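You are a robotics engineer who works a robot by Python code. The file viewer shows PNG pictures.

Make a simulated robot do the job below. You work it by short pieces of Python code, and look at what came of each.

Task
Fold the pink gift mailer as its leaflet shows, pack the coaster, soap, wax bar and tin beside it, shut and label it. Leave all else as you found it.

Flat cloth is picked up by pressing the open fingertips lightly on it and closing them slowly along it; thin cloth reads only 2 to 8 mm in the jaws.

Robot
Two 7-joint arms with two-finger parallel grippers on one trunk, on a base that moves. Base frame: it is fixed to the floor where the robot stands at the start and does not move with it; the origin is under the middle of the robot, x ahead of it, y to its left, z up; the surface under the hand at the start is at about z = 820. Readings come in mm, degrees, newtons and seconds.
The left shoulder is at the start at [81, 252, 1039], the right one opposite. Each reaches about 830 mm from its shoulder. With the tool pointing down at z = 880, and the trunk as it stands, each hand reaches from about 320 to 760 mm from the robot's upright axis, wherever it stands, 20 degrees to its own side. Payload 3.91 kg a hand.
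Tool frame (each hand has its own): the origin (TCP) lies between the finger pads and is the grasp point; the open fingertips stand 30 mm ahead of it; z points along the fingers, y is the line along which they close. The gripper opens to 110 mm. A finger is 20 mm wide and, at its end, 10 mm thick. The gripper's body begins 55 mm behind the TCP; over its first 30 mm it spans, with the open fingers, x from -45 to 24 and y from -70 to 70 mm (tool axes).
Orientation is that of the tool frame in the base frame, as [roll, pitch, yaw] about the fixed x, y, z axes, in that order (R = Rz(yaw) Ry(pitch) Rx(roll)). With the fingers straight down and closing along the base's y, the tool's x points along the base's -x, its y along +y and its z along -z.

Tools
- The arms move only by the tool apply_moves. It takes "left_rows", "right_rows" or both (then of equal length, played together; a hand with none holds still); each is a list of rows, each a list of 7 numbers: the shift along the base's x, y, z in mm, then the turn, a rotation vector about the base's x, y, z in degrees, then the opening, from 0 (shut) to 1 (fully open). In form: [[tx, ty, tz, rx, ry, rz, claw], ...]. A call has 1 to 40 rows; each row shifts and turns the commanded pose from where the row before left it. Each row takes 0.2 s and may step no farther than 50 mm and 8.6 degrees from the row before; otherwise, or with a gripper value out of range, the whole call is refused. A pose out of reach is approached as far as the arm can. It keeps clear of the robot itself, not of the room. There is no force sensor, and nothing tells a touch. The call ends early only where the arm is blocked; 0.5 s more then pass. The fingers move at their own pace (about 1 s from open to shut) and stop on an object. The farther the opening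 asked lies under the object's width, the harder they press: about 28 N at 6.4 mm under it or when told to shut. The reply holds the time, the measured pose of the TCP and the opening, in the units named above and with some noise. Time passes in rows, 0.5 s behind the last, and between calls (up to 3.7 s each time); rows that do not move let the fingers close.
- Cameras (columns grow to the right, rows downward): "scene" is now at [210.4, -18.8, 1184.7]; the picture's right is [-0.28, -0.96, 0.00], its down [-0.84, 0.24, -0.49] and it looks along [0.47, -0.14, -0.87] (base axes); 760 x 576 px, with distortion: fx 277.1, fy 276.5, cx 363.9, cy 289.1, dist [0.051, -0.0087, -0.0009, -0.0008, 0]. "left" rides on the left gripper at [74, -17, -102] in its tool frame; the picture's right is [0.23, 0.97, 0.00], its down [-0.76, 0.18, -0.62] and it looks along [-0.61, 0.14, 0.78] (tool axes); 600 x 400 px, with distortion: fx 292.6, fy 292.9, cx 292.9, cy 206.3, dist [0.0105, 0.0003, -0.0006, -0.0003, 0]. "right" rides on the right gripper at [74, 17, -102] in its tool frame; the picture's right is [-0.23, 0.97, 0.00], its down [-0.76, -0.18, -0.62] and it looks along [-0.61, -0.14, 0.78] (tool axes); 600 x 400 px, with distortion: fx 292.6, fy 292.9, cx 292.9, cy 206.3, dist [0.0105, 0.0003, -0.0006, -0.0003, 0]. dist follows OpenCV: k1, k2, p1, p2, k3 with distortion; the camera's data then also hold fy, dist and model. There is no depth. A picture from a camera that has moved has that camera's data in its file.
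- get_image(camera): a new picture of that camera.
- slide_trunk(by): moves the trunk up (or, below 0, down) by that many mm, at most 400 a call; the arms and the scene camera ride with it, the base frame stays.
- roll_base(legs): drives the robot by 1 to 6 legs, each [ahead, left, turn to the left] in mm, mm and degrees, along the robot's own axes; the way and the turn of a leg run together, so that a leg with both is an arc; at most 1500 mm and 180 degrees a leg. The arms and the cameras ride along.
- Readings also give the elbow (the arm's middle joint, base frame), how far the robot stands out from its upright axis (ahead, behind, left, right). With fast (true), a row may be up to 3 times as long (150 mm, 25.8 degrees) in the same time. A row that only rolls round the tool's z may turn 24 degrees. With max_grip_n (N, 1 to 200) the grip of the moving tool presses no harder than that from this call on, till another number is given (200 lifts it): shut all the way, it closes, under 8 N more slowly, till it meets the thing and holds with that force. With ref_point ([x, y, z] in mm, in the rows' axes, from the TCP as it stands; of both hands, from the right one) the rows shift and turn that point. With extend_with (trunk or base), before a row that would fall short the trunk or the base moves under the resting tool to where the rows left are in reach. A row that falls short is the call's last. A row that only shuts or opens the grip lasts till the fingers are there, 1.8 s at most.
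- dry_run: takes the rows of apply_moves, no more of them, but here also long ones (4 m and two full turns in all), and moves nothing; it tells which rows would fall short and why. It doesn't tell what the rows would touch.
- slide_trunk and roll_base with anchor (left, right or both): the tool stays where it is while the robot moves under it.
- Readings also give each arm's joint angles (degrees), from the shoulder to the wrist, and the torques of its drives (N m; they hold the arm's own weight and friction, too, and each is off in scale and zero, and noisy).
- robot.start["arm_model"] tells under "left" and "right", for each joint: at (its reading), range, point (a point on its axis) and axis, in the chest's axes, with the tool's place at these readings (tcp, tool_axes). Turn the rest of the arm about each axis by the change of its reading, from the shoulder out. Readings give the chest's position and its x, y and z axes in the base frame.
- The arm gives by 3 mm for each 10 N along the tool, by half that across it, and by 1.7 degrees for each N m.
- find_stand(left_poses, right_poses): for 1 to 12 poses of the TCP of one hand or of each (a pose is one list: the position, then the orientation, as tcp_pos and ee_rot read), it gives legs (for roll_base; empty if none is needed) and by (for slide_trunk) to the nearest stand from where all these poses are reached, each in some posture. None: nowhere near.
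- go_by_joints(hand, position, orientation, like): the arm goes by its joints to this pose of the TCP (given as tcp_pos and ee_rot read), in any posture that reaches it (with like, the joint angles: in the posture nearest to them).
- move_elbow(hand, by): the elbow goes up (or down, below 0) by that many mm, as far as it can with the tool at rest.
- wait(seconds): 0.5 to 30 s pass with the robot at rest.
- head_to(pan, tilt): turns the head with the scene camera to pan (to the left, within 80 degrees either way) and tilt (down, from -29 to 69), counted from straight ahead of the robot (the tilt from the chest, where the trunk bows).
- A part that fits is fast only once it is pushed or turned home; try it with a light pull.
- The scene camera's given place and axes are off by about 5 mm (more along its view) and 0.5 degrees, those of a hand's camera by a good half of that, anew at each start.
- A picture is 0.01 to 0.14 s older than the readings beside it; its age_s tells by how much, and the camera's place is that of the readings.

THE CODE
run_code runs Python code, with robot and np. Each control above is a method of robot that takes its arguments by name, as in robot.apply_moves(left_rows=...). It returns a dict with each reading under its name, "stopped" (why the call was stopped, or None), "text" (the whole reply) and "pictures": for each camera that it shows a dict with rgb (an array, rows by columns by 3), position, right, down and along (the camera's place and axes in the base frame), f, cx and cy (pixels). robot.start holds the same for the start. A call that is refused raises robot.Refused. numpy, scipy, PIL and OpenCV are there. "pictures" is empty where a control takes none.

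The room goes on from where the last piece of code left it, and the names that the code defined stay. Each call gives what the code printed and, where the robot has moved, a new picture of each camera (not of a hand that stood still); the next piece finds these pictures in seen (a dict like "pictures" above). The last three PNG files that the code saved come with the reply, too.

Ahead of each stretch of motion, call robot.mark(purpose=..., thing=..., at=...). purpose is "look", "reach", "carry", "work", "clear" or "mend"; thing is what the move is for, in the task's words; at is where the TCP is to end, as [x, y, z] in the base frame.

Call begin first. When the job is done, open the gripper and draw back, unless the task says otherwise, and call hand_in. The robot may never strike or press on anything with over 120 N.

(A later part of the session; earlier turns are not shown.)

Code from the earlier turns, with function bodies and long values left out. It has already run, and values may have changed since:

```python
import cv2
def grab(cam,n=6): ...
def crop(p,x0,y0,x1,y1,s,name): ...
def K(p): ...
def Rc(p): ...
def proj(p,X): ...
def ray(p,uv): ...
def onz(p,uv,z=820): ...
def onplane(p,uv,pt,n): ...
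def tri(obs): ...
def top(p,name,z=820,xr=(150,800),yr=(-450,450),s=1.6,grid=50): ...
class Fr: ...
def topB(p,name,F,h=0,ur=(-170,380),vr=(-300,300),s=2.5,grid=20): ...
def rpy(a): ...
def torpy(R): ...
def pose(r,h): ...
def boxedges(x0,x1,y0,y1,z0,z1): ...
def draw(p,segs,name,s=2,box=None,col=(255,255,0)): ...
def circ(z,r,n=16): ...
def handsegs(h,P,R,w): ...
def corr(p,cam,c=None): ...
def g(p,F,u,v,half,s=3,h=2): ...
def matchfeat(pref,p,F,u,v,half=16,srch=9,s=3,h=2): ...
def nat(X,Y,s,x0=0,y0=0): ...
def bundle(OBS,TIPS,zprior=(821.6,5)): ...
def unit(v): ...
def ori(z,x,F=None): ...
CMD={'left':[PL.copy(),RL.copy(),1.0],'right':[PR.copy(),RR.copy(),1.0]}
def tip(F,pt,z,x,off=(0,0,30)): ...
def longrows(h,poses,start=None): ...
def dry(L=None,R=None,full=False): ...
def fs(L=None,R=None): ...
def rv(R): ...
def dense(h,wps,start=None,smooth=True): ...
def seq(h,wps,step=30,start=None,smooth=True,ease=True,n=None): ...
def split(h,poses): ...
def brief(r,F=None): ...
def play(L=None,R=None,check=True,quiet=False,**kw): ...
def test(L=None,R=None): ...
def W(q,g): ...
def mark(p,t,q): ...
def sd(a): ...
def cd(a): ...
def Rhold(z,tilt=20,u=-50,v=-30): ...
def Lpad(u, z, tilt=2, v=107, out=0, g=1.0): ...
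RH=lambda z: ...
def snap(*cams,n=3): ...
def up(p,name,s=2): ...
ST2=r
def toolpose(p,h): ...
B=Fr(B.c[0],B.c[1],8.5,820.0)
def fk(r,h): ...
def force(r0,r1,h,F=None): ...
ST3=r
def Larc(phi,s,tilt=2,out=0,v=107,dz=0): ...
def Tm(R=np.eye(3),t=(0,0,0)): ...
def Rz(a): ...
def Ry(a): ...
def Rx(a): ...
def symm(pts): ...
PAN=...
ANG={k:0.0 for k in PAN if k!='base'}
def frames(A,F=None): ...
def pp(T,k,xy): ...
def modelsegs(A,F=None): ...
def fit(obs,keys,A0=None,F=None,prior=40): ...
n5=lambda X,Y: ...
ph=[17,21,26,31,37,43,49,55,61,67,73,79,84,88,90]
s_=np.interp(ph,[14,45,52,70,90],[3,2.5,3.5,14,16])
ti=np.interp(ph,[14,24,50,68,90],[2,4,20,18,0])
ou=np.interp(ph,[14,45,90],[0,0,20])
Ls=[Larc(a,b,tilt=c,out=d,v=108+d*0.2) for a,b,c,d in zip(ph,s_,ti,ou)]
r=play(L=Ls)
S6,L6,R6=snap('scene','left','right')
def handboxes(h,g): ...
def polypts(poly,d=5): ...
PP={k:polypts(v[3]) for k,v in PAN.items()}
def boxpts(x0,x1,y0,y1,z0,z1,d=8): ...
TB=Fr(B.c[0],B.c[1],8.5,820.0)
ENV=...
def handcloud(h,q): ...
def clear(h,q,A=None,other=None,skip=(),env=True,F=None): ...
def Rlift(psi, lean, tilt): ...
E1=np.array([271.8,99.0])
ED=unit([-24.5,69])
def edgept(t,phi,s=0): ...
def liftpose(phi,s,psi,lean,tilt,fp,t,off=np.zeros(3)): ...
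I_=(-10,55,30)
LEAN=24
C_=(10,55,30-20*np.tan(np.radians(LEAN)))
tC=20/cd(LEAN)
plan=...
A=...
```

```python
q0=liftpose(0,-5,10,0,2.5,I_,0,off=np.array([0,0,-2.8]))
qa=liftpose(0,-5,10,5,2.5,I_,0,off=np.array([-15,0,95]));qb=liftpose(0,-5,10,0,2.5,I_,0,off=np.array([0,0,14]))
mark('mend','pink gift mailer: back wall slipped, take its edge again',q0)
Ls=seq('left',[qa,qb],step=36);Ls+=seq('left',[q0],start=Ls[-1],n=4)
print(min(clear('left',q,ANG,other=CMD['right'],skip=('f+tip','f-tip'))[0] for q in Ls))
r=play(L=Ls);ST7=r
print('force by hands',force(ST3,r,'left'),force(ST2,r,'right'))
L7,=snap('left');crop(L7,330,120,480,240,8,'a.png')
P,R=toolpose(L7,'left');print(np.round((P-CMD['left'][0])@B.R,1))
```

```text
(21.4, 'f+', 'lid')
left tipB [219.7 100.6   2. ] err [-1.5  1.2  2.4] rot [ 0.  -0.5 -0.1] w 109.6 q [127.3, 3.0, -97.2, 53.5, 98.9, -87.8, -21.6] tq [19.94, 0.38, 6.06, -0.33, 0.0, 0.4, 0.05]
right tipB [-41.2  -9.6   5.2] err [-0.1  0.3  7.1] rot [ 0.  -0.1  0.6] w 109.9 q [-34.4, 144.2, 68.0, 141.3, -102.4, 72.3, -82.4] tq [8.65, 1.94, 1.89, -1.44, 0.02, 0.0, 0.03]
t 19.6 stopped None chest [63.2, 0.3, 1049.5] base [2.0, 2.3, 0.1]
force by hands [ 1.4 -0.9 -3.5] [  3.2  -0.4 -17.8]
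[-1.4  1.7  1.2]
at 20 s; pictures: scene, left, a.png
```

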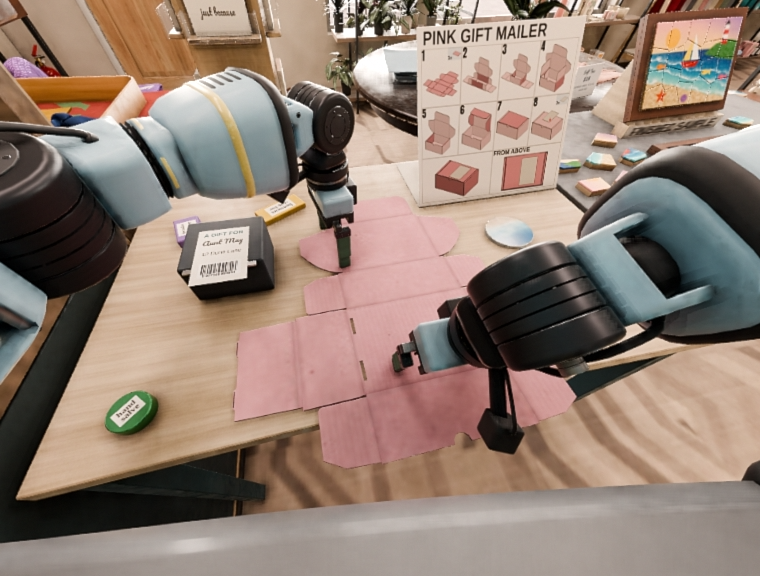

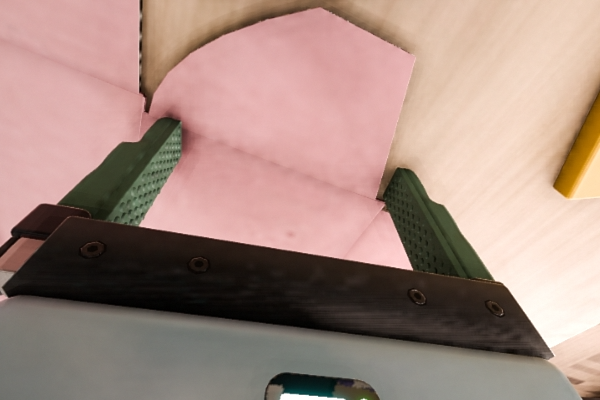

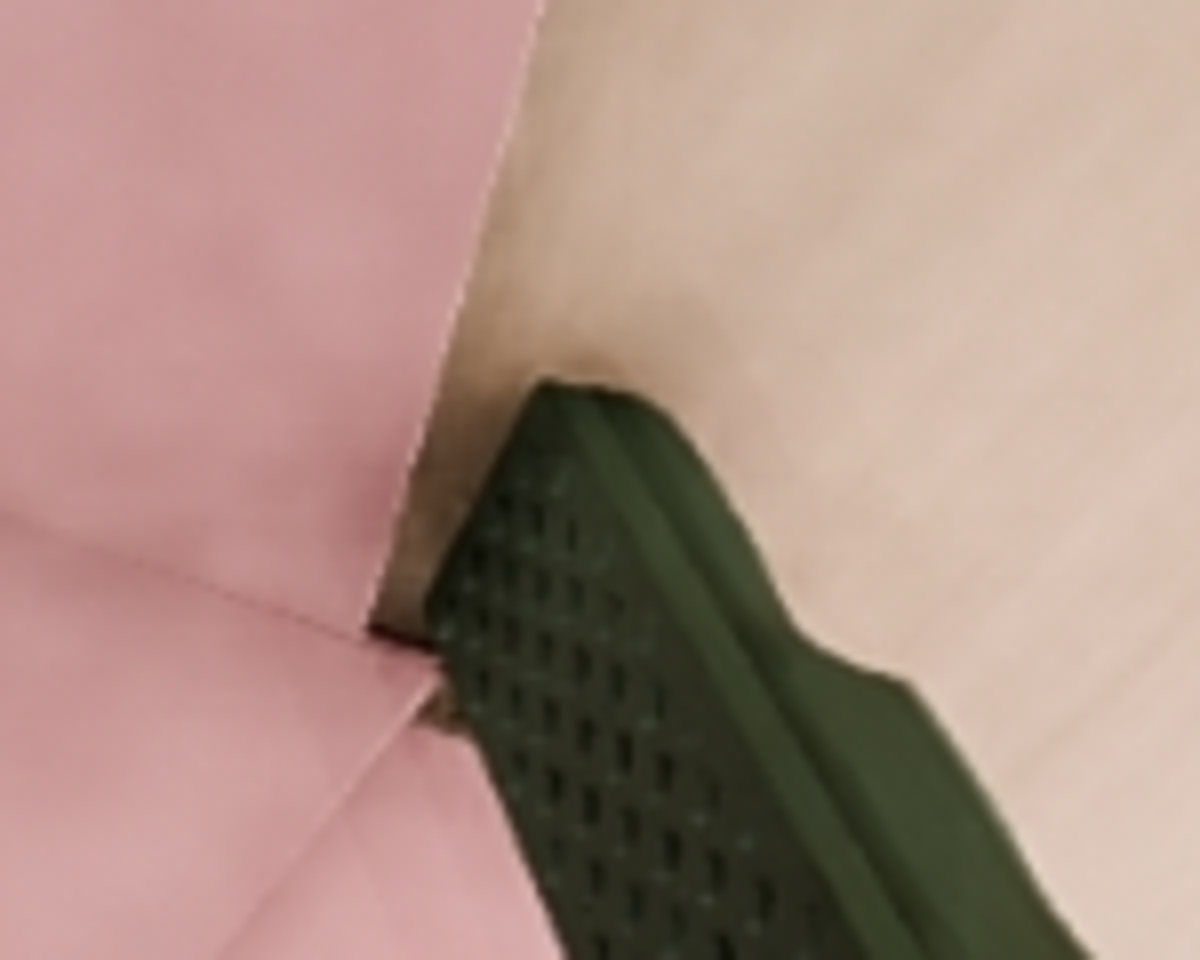

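```python
o=lambda z: np.array([0,0,z])
Ls=[liftpose(0,-1.5,10,0,2.5,I_,0,o(-2.8)),liftpose(0,1.8,10,0,2.5,I_,0,o(-2.8)),liftpose(0,2.2,10,0,2.5,I_,0,o(-2.3))]
plan=[(1.5,2.6,10,1,2.5,I_,0),(4.5,3.0,10,8,2.5,I_,0),(7.5,3.3,10,16,2.5,I_,0),(10.5,3.4,12,LEAN,2.5,I_,0),(12.5,3.4,19.5,LEAN,2.5,I_,0),(14.5,3.4,26,LEAN,3,C_,tC),(17,3.4,28,18,5,C_,tC),(19,3.4,28,12,8,C_,tC)]
Ls+=[liftpose(*p_,o(-1.3)) for p_ in plan]
mark('work','pink gift mailer: raise the back wall',Ls[-1])
r=play(L=Ls)
print('force by hands',force(ST7,r,'left'),force(ST2,r,'right'))
S8,L8=snap('scene','left');crop(L8,300,60,500,260,6,'a.png');crop(S8,260,130,500,330,5,'b.png')
```

```text
left tipB [210.   86.3  60.4] err [ 2.7  2.7 -0.1] rot [ 0.3 -0.6  0. ] w 110.0 q [130.4, 9.6, -91.3, 63.1, 102.5, -84.5, 0.7] tq [19.41, -1.83, 8.23, 1.68, 1.64, -0.43, 0.28]
right tipB [-42.   -9.    4.8] err [-0.9  0.8  6.7] rot [ 0.  -0.1  1.2] w 109.9 q [-34.5, 144.1, 67.9, 141.4, -102.3, 72.1, -82.9] tq [8.76, 1.15, 1.88, -2.62, -0.34, -0.01, 0.26]
t 22.3 stopped None chest [62.9, 0.2, 1049.7] base [2.0, 2.3, 0.1]
force by hands [-8.2  0.2  2.7] [  5.8  -0.4 -19.3]
at 22 s; pictures: scene, left, a.png, b.png
```

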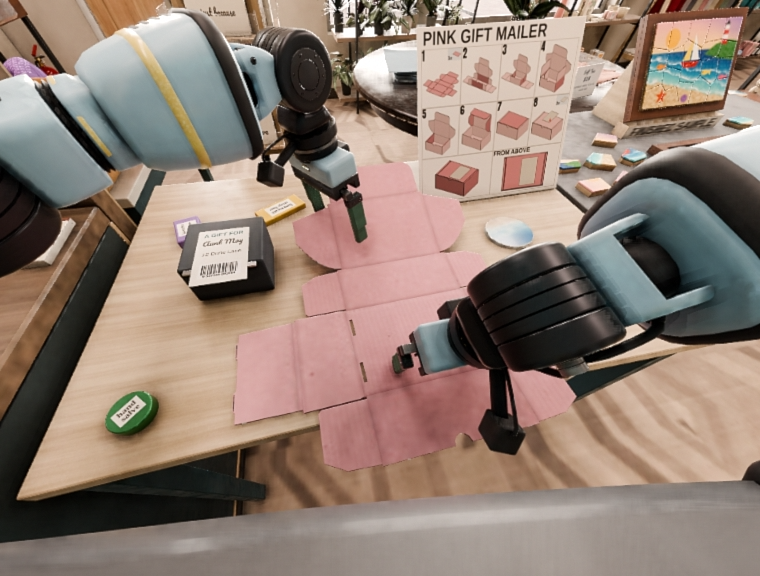

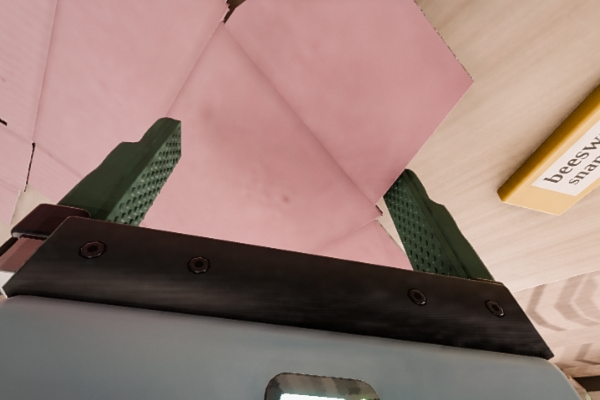

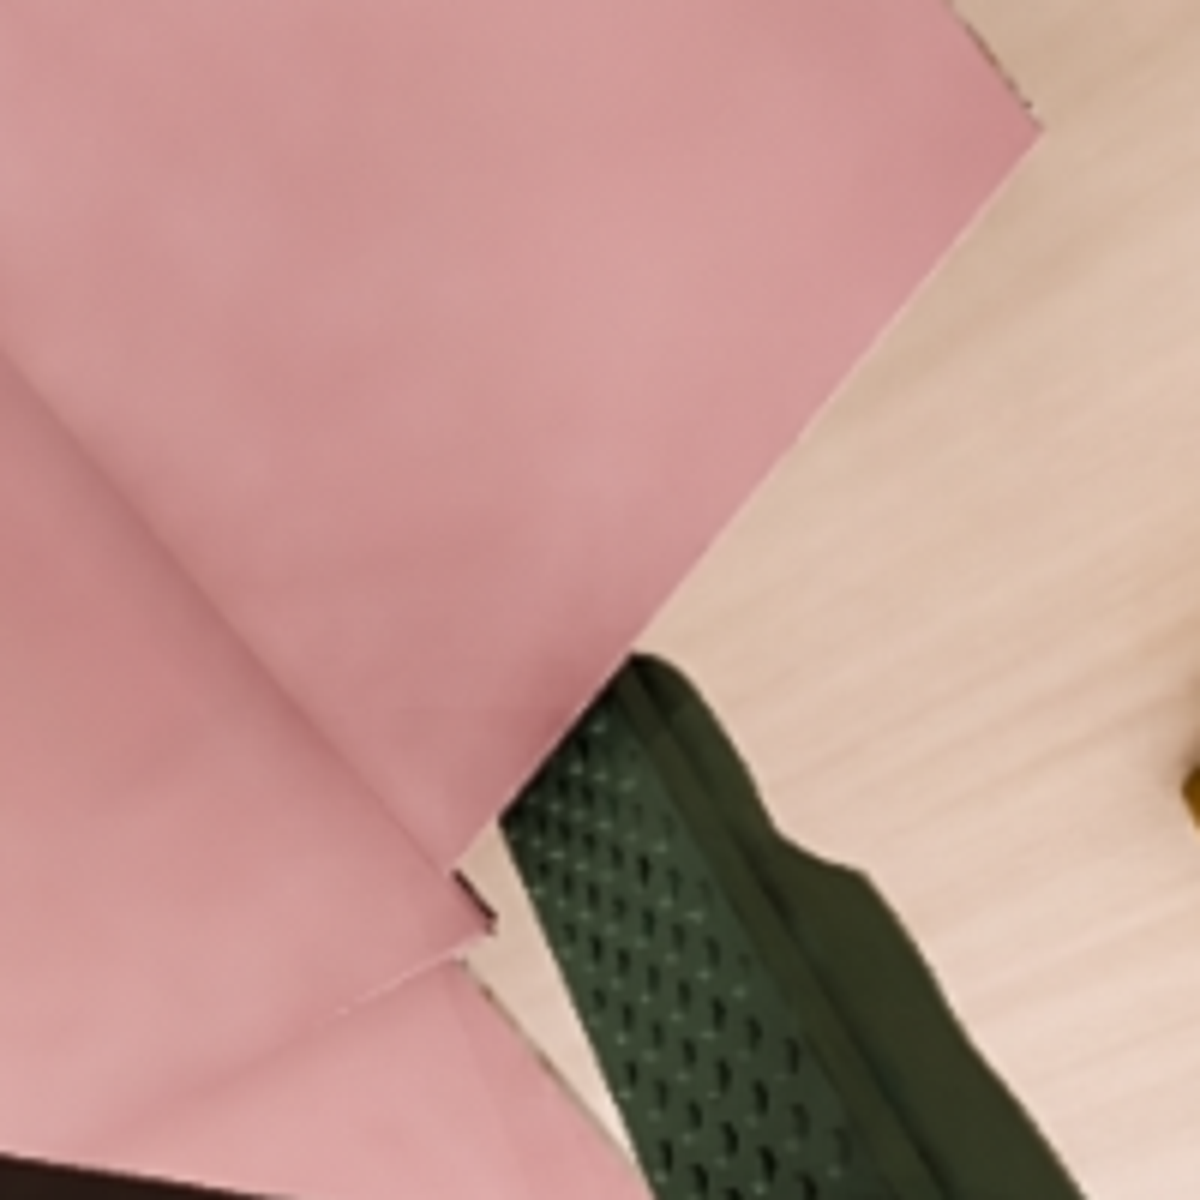

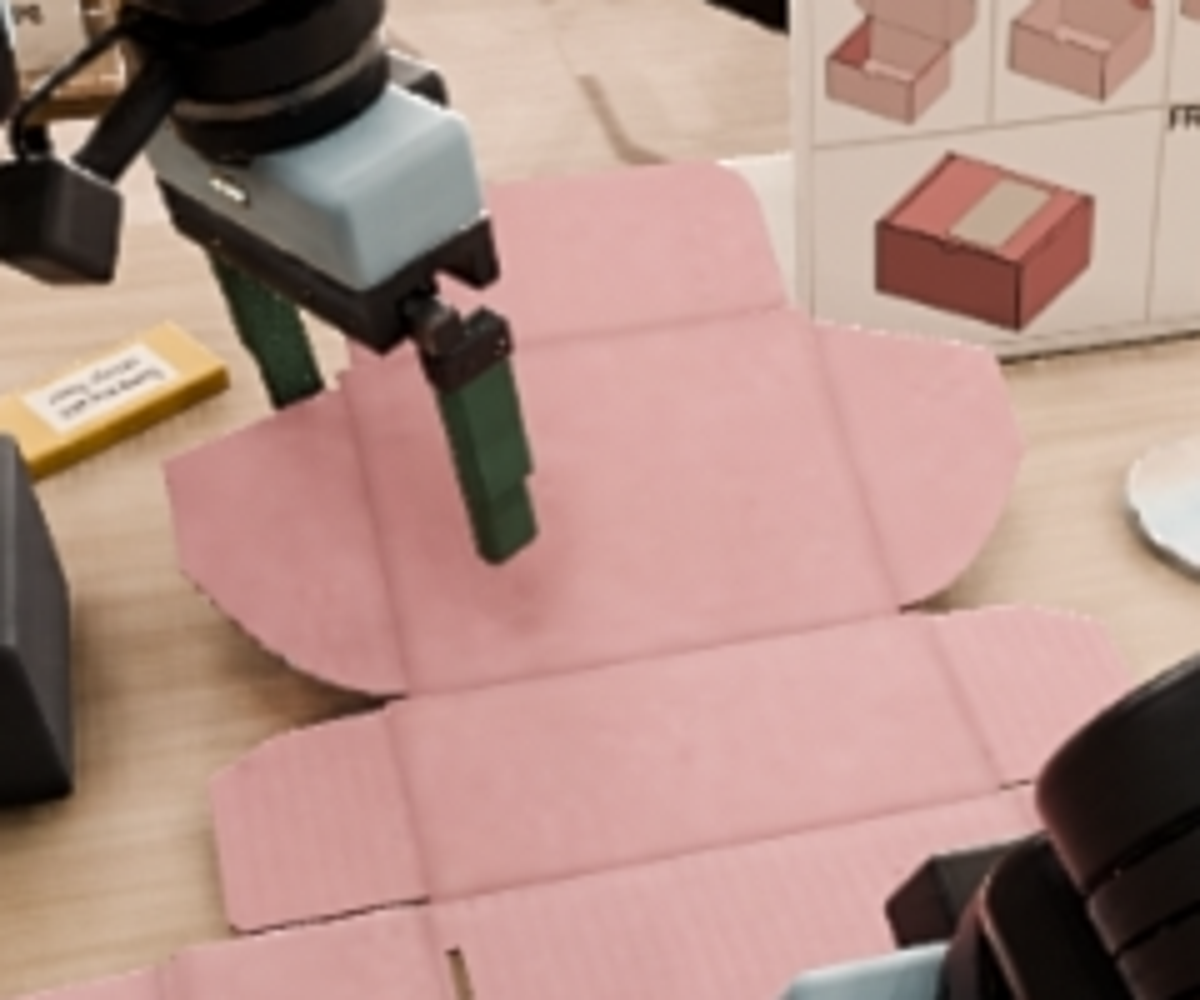

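```python
from scipy.optimize import brentq
def psiflat(phi,lean,tilt):
    e=edgept(10,phi)-edgept(0,phi)
    return brentq(lambda ps: Rlift(ps,lean,tilt)[:,1]@e,-30,50)
def lp2(phi,s,lean,tilt,bias,t=tC,ov=0):
    return liftpose(phi,s,psiflat(phi,lean,tilt)+bias,lean,tilt,(C_[0],C_[1],C_[2]-ov),t,o(-1.3))
plan=[(22,3.2,12,11,7),(27,3,12,16,6),(33,3,12,21,5),(39,3,13,25,4,tC,1),(45,3,15,27,4,tC,4),(50,3,17,27,3,tC,8),(55,3,19,26,2,tC,12)]
Ls=[lp2(*p_) for p_ in plan]
for p_,q in zip(plan,Ls):
    A=dict(ANG);A.update(back=p_[0]-4,lid=7,dth=1.2)
    print(p_[:4],round(psiflat(p_[0],p_[2],p_[3]),1),np.round(B.l(q[0]),1),clear('left',q,A,other=CMD['right'],skip=('f+tip','f+'))[:2])
test(L=Ls)
```

```text
(22, 3.2, 12, 11) 16.6 [204.3  92.7 102.1] [(47.0, 'f-tip', 'lid'), (52.5, 'f-tip', 'wL')]
(27, 3, 12, 16) 14.6 [199.1  95.3 121.5] [(42.2, 'rail', 'tuck'), (56.2, 'body', 'tuck')]
(33, 3, 12, 21) 11.8 [190.9  98.6 142.9] [(30.4, 'rail', 'tuck'), (42.6, 'body', 'tuck')]
(39, 3, 13, 25) 8.8 [180.3 102.3 161.6] [(21.5, 'rail', 'tuck'), (31.9, 'body', 'tuck')]
(45, 3, 15, 27) 6.3 [166.5 104.7 175.8] [(18.1, 'rail', 'tuck'), (26.9, 'body', 'tuck')]
(50, 3, 17, 27) 4.6 [151.9 106.7 184.1] [(16.9, 'rail', 'tuck'), (25.7, 'body', 'tuck')]
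(55, 3, 19, 26) 3.2 [136.  108.2 190.5] [(17.1, 'rail', 'tuck'), (25.4, 'body', 'tuck')]
7 every row is in reach
at 22 s; pictures: scene
```

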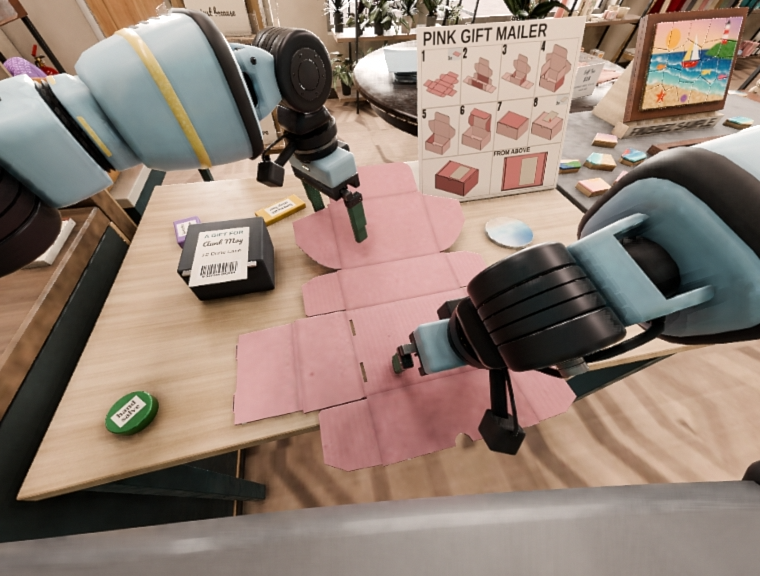

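```python
mark('work','pink gift mailer: raise the back wall',Ls[-1])
r=play(L=Ls)
S9,L9=snap('scene','left')
A=dict(ANG);A.update(back=50,lid=8,dth=0.6)
draw(S9,modelsegs(A),'a.png',s=3,box=(150,0,650,480));up(L9,'b.png')
```

```text
left tipB [123.9  98.7 164.6] err [-0.7  0.3  0.1] rot [-0.1 -0.5  0.1] w 110.0 q [131.9, 15.7, -79.1, 68.4, 122.3, -96.7, -12.2] tq [19.99, -0.73, 8.43, 1.17, 0.92, 0.11, 0.04]
right tipB [-41.9  -9.1   4.8] err [-0.8  0.8  6.7] rot [ 0.  -0.1  0.9] w 109.9 q [-34.7, 144.2, 67.8, 141.4, -102.5, 72.1, -82.7] tq [8.9, 1.4, 1.93, -2.03, -0.24, 0.02, 0.16]
t 24.3 stopped None chest [63.4, -0.4, 1050.0] base [2.0, 2.3, 0.1]
at 24 s; pictures: scene, left, a.png, b.png
```

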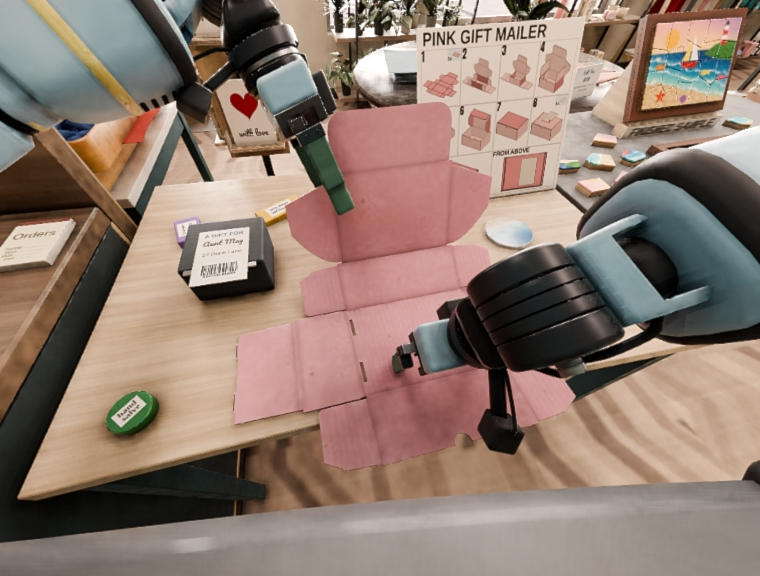

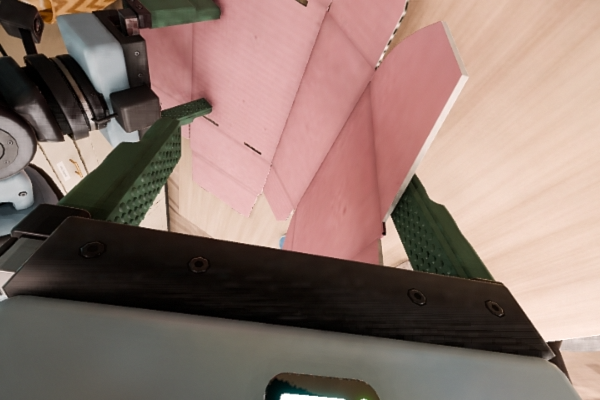

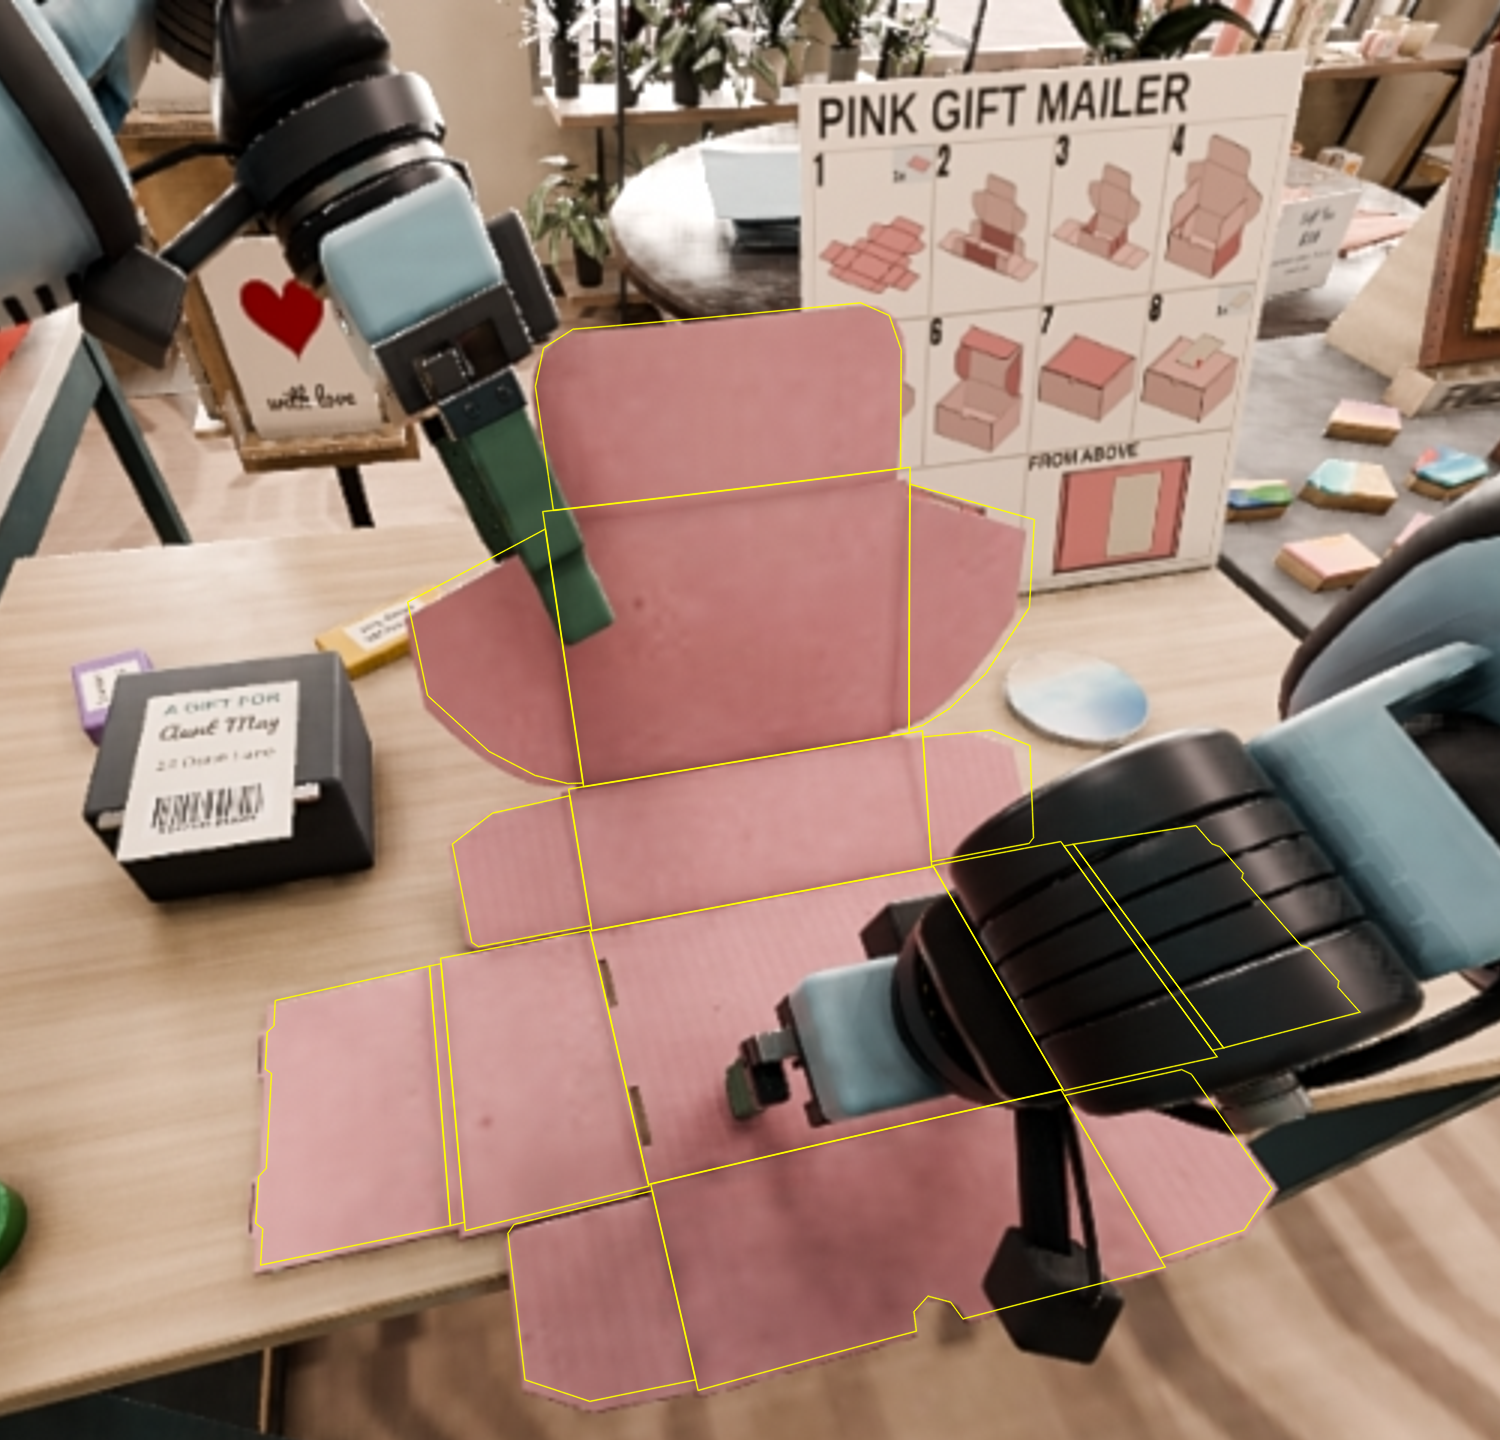

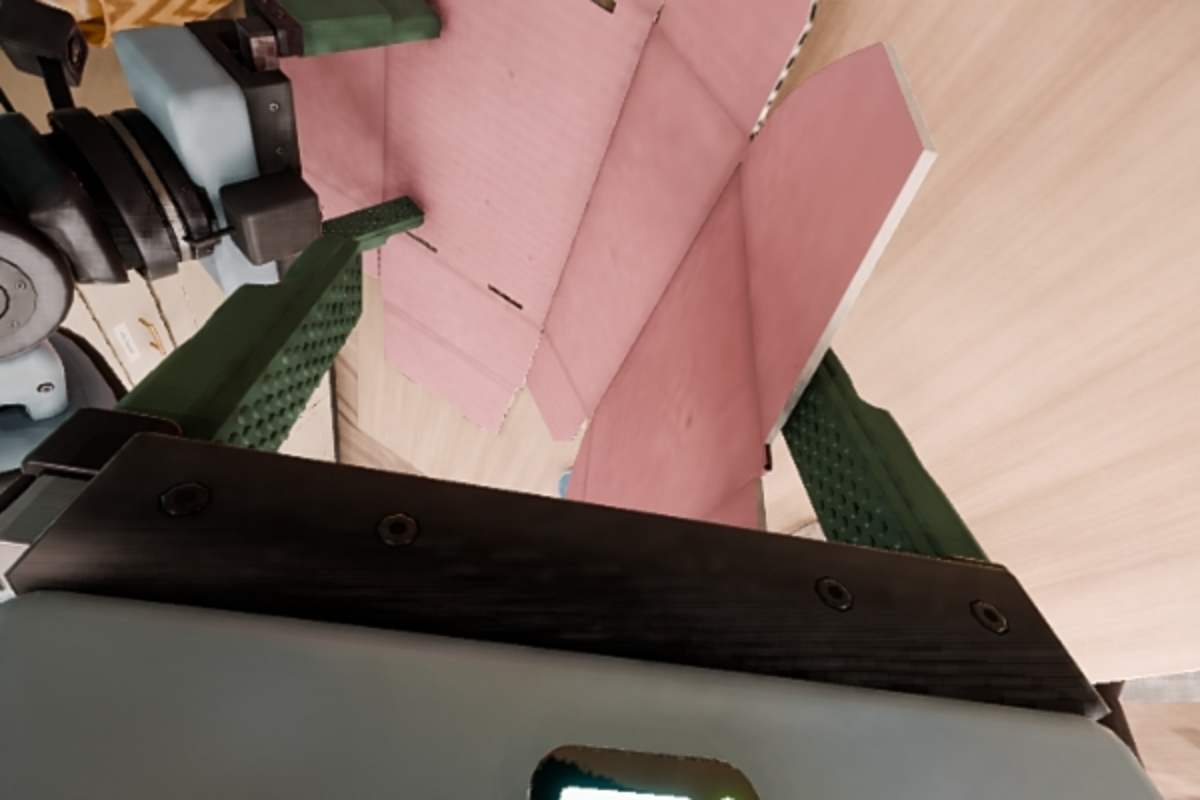

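```python
n9=lambda X,Y: nat(X,Y,3,150,0);h2=lambda X,Y: nat(X,Y,2)
obs=[(S9,'wL',(69,-101),n9(405,618)),(S9,'wR',(69,101),n9(1024,530)),(S9,'lid',(133,-87),n9(897,478)),(S9,'lid',(0,-92),n9(893,735)),(S9,'lid',(0,92),n9(583,785)),(S9,'eBL',(64,-60),n9(451,847)),(S9,'back',(0,100),n9(590,932)),(S9,'tuck',(70,-67),n9(858,305)),
(S9,'iL',(77,63.5),n9(257,1273)),(S9,'eFR',(64,-60),n9(1274,1191)),(S9,'front',(0,-100),n9(650,1189)),
(L9,'wL',(69,-101),h2(925,150)),(L9,'wL',(69,-57.5),h2(884,43)),(L9,'lid',(0,92),h2(740,162)),(L9,'back',(0,100),h2(657,22)),(L9,'lid',(125.5,92),h2(765,443)),(L9,'back',(0,-100),h2(541,331)),(L9,'lid',(0,-92),h2(590,417))]
A=fit(obs,['back','lid','tuck','wL','wR','du','dv','dth'],A)
draw(L9,modelsegs(A),'b.png',s=2)
```

```text
{'back': 36.5, 'lid': 29.3, 'tuck': -0.3, 'wL': 4.0, 'wR': 3.3, 'du': -1.0, 'dv': 1.7, 'dth': 1.4} res [[-1.1, 1.0], [-0.1, 0.6], [-1.8, 1.4], [-2.0, 0.3], [-2.9, 2.0], [-1.1, 0.4], [-0.9, 0.9], [0.3, 3.1], [0.1, 1.6], [-1.6, -2.2], [-0.0, 0.1], [0.2, 3.1], [-0.7, 0.4], [-0.5, 0.3], [0.3, -0.6], [-0.9, 1.9], [3.8, -3.2], [3.0, -2.3]]
at 24 s; pictures: b.png
```

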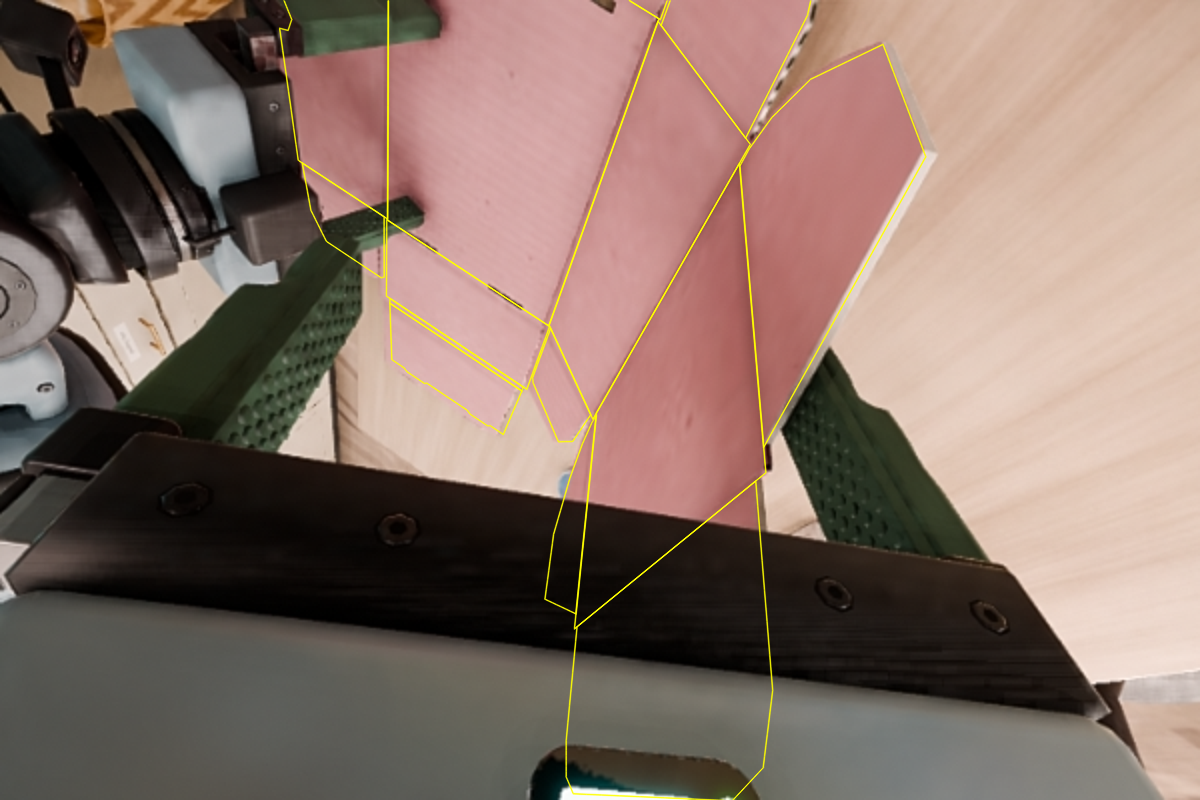

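```python
ANG.update(du=-1.0,dv=0.5,dth=1.2)
def ongrip(A,k,xy,ang,g=0.0,side=1,zoff=-1.0,flip=False):
    # tool in panel k: TCP over xy, fingers pointing along in-plane angle ang; with g>0 the pad of finger (+y*side) lies on the panel's outer face
    T=frames(A)[k];z=np.array([cd(ang),sd(ang),0]);y=np.array([0,0,-1.0])*(-1 if flip else 1);x=np.cross(y,z)
    R=T[:3,:3]@np.c_[x,y,z];P=T[:3,:3]@np.array([xy[0],xy[1],zoff+max(0,55*g-1)*side])+T[:3,3]
    return (P,R,g)
def AA(**k): A=dict(ANG);A.update(k);return A
A0=AA(back=36.5,lid=29.3);T=frames(A0)['lid'];q=CMD['left']
print(T[:3,:3].T@(q[0]-T[:3,3]),T[:3,:3].T@q[1])
Ls=[];ns=10
for i in range(1,ns+1):
    t=i/ns;a=np.interp(t,[0,1],[36.5,60]);l=np.interp(t,[0,1],[29,27]);g_=float(np.interp(t,[0.3,1],[1,0.0]))
    xy=(np.interp(t,[0,0.6],[128,112]),np.interp(t,[0,0.6],[118,99]));an=np.interp(t,[0,0.6],[199,225])
    q=ongrip(AA(back=a,lid=l),'lid',xy,an,g_);Ls.append(q)
    print(np.round(B.l(q[0]),1),round(g_,2),clear('left',q,AA(back=a,lid=l),other=CMD['right'],skip=('f+tip','f+','f-','f-tip'))[:2])
test(L=Ls)
for a,l in((80,12),(100,0),(110,-5),(120,-15),(130,-25)):
    q=ongrip(AA(back=a,lid=l),'lid',(112,99),225);print(a,l,clear('left',q,AA(back=a,lid=l),other=CMD['right'],skip=('f+tip','f+','f-','f-tip'))[:2],clear('right',CMD['right'],AA(back=a,lid=l),skip=('f+tip','f-tip','f+','f-'))[:1]);test(L=[Ls[-1],q])
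```

```text
[132.54206932 104.80520727  52.06594075] [[-0.31462282 -0.03058802 -0.9487238 ]
 [ 0.94604714  0.07150621 -0.31604061]
 [ 0.0775067  -0.99697103  0.00644023]]
[125.6 118.  186.9] 1.0 [(27.7, 'rail', 'tuck'), (36.6, 'body', 'tuck')]
[117.6 114.7 186.7] 1.0 [(29.0, 'rail', 'tuck'), (37.7, 'body', 'tuck')]
[109.7 111.3 186.2] 1.0 [(30.3, 'rail', 'tuck'), (38.8, 'body', 'tuck')]
[109.4 108.2 183.2] 0.86 [(31.6, 'rail', 'tuck'), (35.4, 'plug', 'tuck')]
[109.4 105.  180.4] 0.71 [(32.2, 'plug', 'tuck'), (32.8, 'rail', 'tuck')]
[109.7 101.8 177.9] 0.57 [(29.0, 'rail', 'wL'), (30.5, 'plug', 'tuck')]
[110.6 101.9 178.3] 0.43 [(29.0, 'rail', 'wL'), (29.6, 'plug', 'tuck')]
[111.5 101.9 179. ] 0.29 [(29.0, 'rail', 'wL'), (29.6, 'plug', 'tuck')]
[112.4 101.9 180. ] 0.14 [(29.0, 'rail', 'wL'), (29.6, 'plug', 'tuck')]
[112.3 101.9 181.4] 0.0 [(29.0, 'rail', 'wL'), (29.6, 'plug', 'tuck')]
10 every row is in reach
80 12 [(29.0, 'rail', 'wL'), (29.6, 'plug', 'tuck')] [(71.5, 'rail', 'front')]
2 every row is in reach
100 0 [(29.0, 'rail', 'wL'), (29.6, 'plug', 'tuck')] [(71.5, 'rail', 'front')]
2 every row is in reach
110 -5 [(29.0, 'rail', 'wL'), (29.6, 'plug', 'tuck')] [(47.1, 'wrist', 'lid')]
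2 every row is in reach
120 -15 [(29.0, 'rail', 'wL'), (29.6, 'plug', 'tuck')] [(33.6, 'wrist', 'lid')]
2 every row is in reach
130 -25 [(29.0, 'rail', 'wL'), (29.6, 'plug', 'tuck')] [(20.7, 'wrist', 'tuck')]
2 every row is in reach
at 24 s; pictures: scene
```

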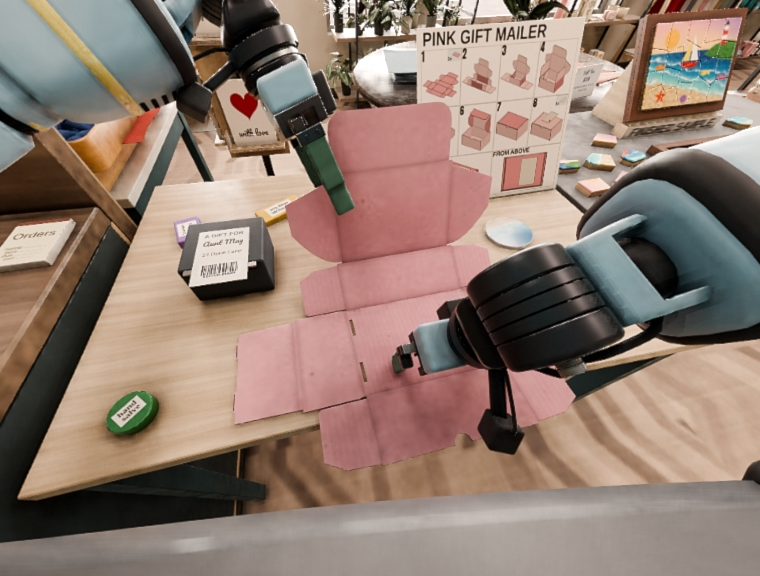

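```python
Ls=[];ns=9
for i in range(1,ns+1):
    t=i/ns;a=np.interp(t,[0,1],[36.5,60]);l=np.interp(t,[0,1],[29,27]);g_=float(np.interp(t,[0.3,1],[1,0.0]))
    xy=(np.interp(t,[0,0.6],[132,112]),np.interp(t,[0,0.6],[105,99]));an=np.interp(t,[0,0.6],[199,225])
    Ls.append(ongrip(AA(back=a,lid=l),'lid',xy,an,g_))
Ls.append(Ls[-1])
mark('work','pink gift mailer: pinch the lid corner to raise the back wall',Ls[-1])
r=play(L=Ls)
S10,L10=snap('scene','left')
A=AA(back=60,lid=27)
draw(S10,modelsegs(A),'a.png',s=3,box=(150,0,650,480));draw(L10,modelsegs(A),'b.png',s=2);up(L10,'c.png')
```

```text
left tipB [111.7  80.6 160.1] err [ 0.2 -0.  -0.1] rot [ 0.   0.3 -0.2] w 2.4 q [124.4, 33.2, -74.0, 102.6, 105.2, -62.2, -10.2] tq [18.63, 0.41, 10.3, 0.2, -0.1, 1.26, 0.05]
right tipB [-41.5  -9.3   5. ] err [-0.4  0.6  6.9] rot [-0.  -0.   0.7] w 109.9 q [-34.3, 144.1, 68.1, 141.4, -102.1, 72.3, -82.5] tq [8.77, 2.11, 1.89, -1.72, -0.11, 0.11, 0.12]
t 26.7 stopped None chest [63.1, 0.6, 1048.3] base [2.0, 2.3, 0.1]
at 27 s; pictures: scene, left, a.png, b.png, c.png
```

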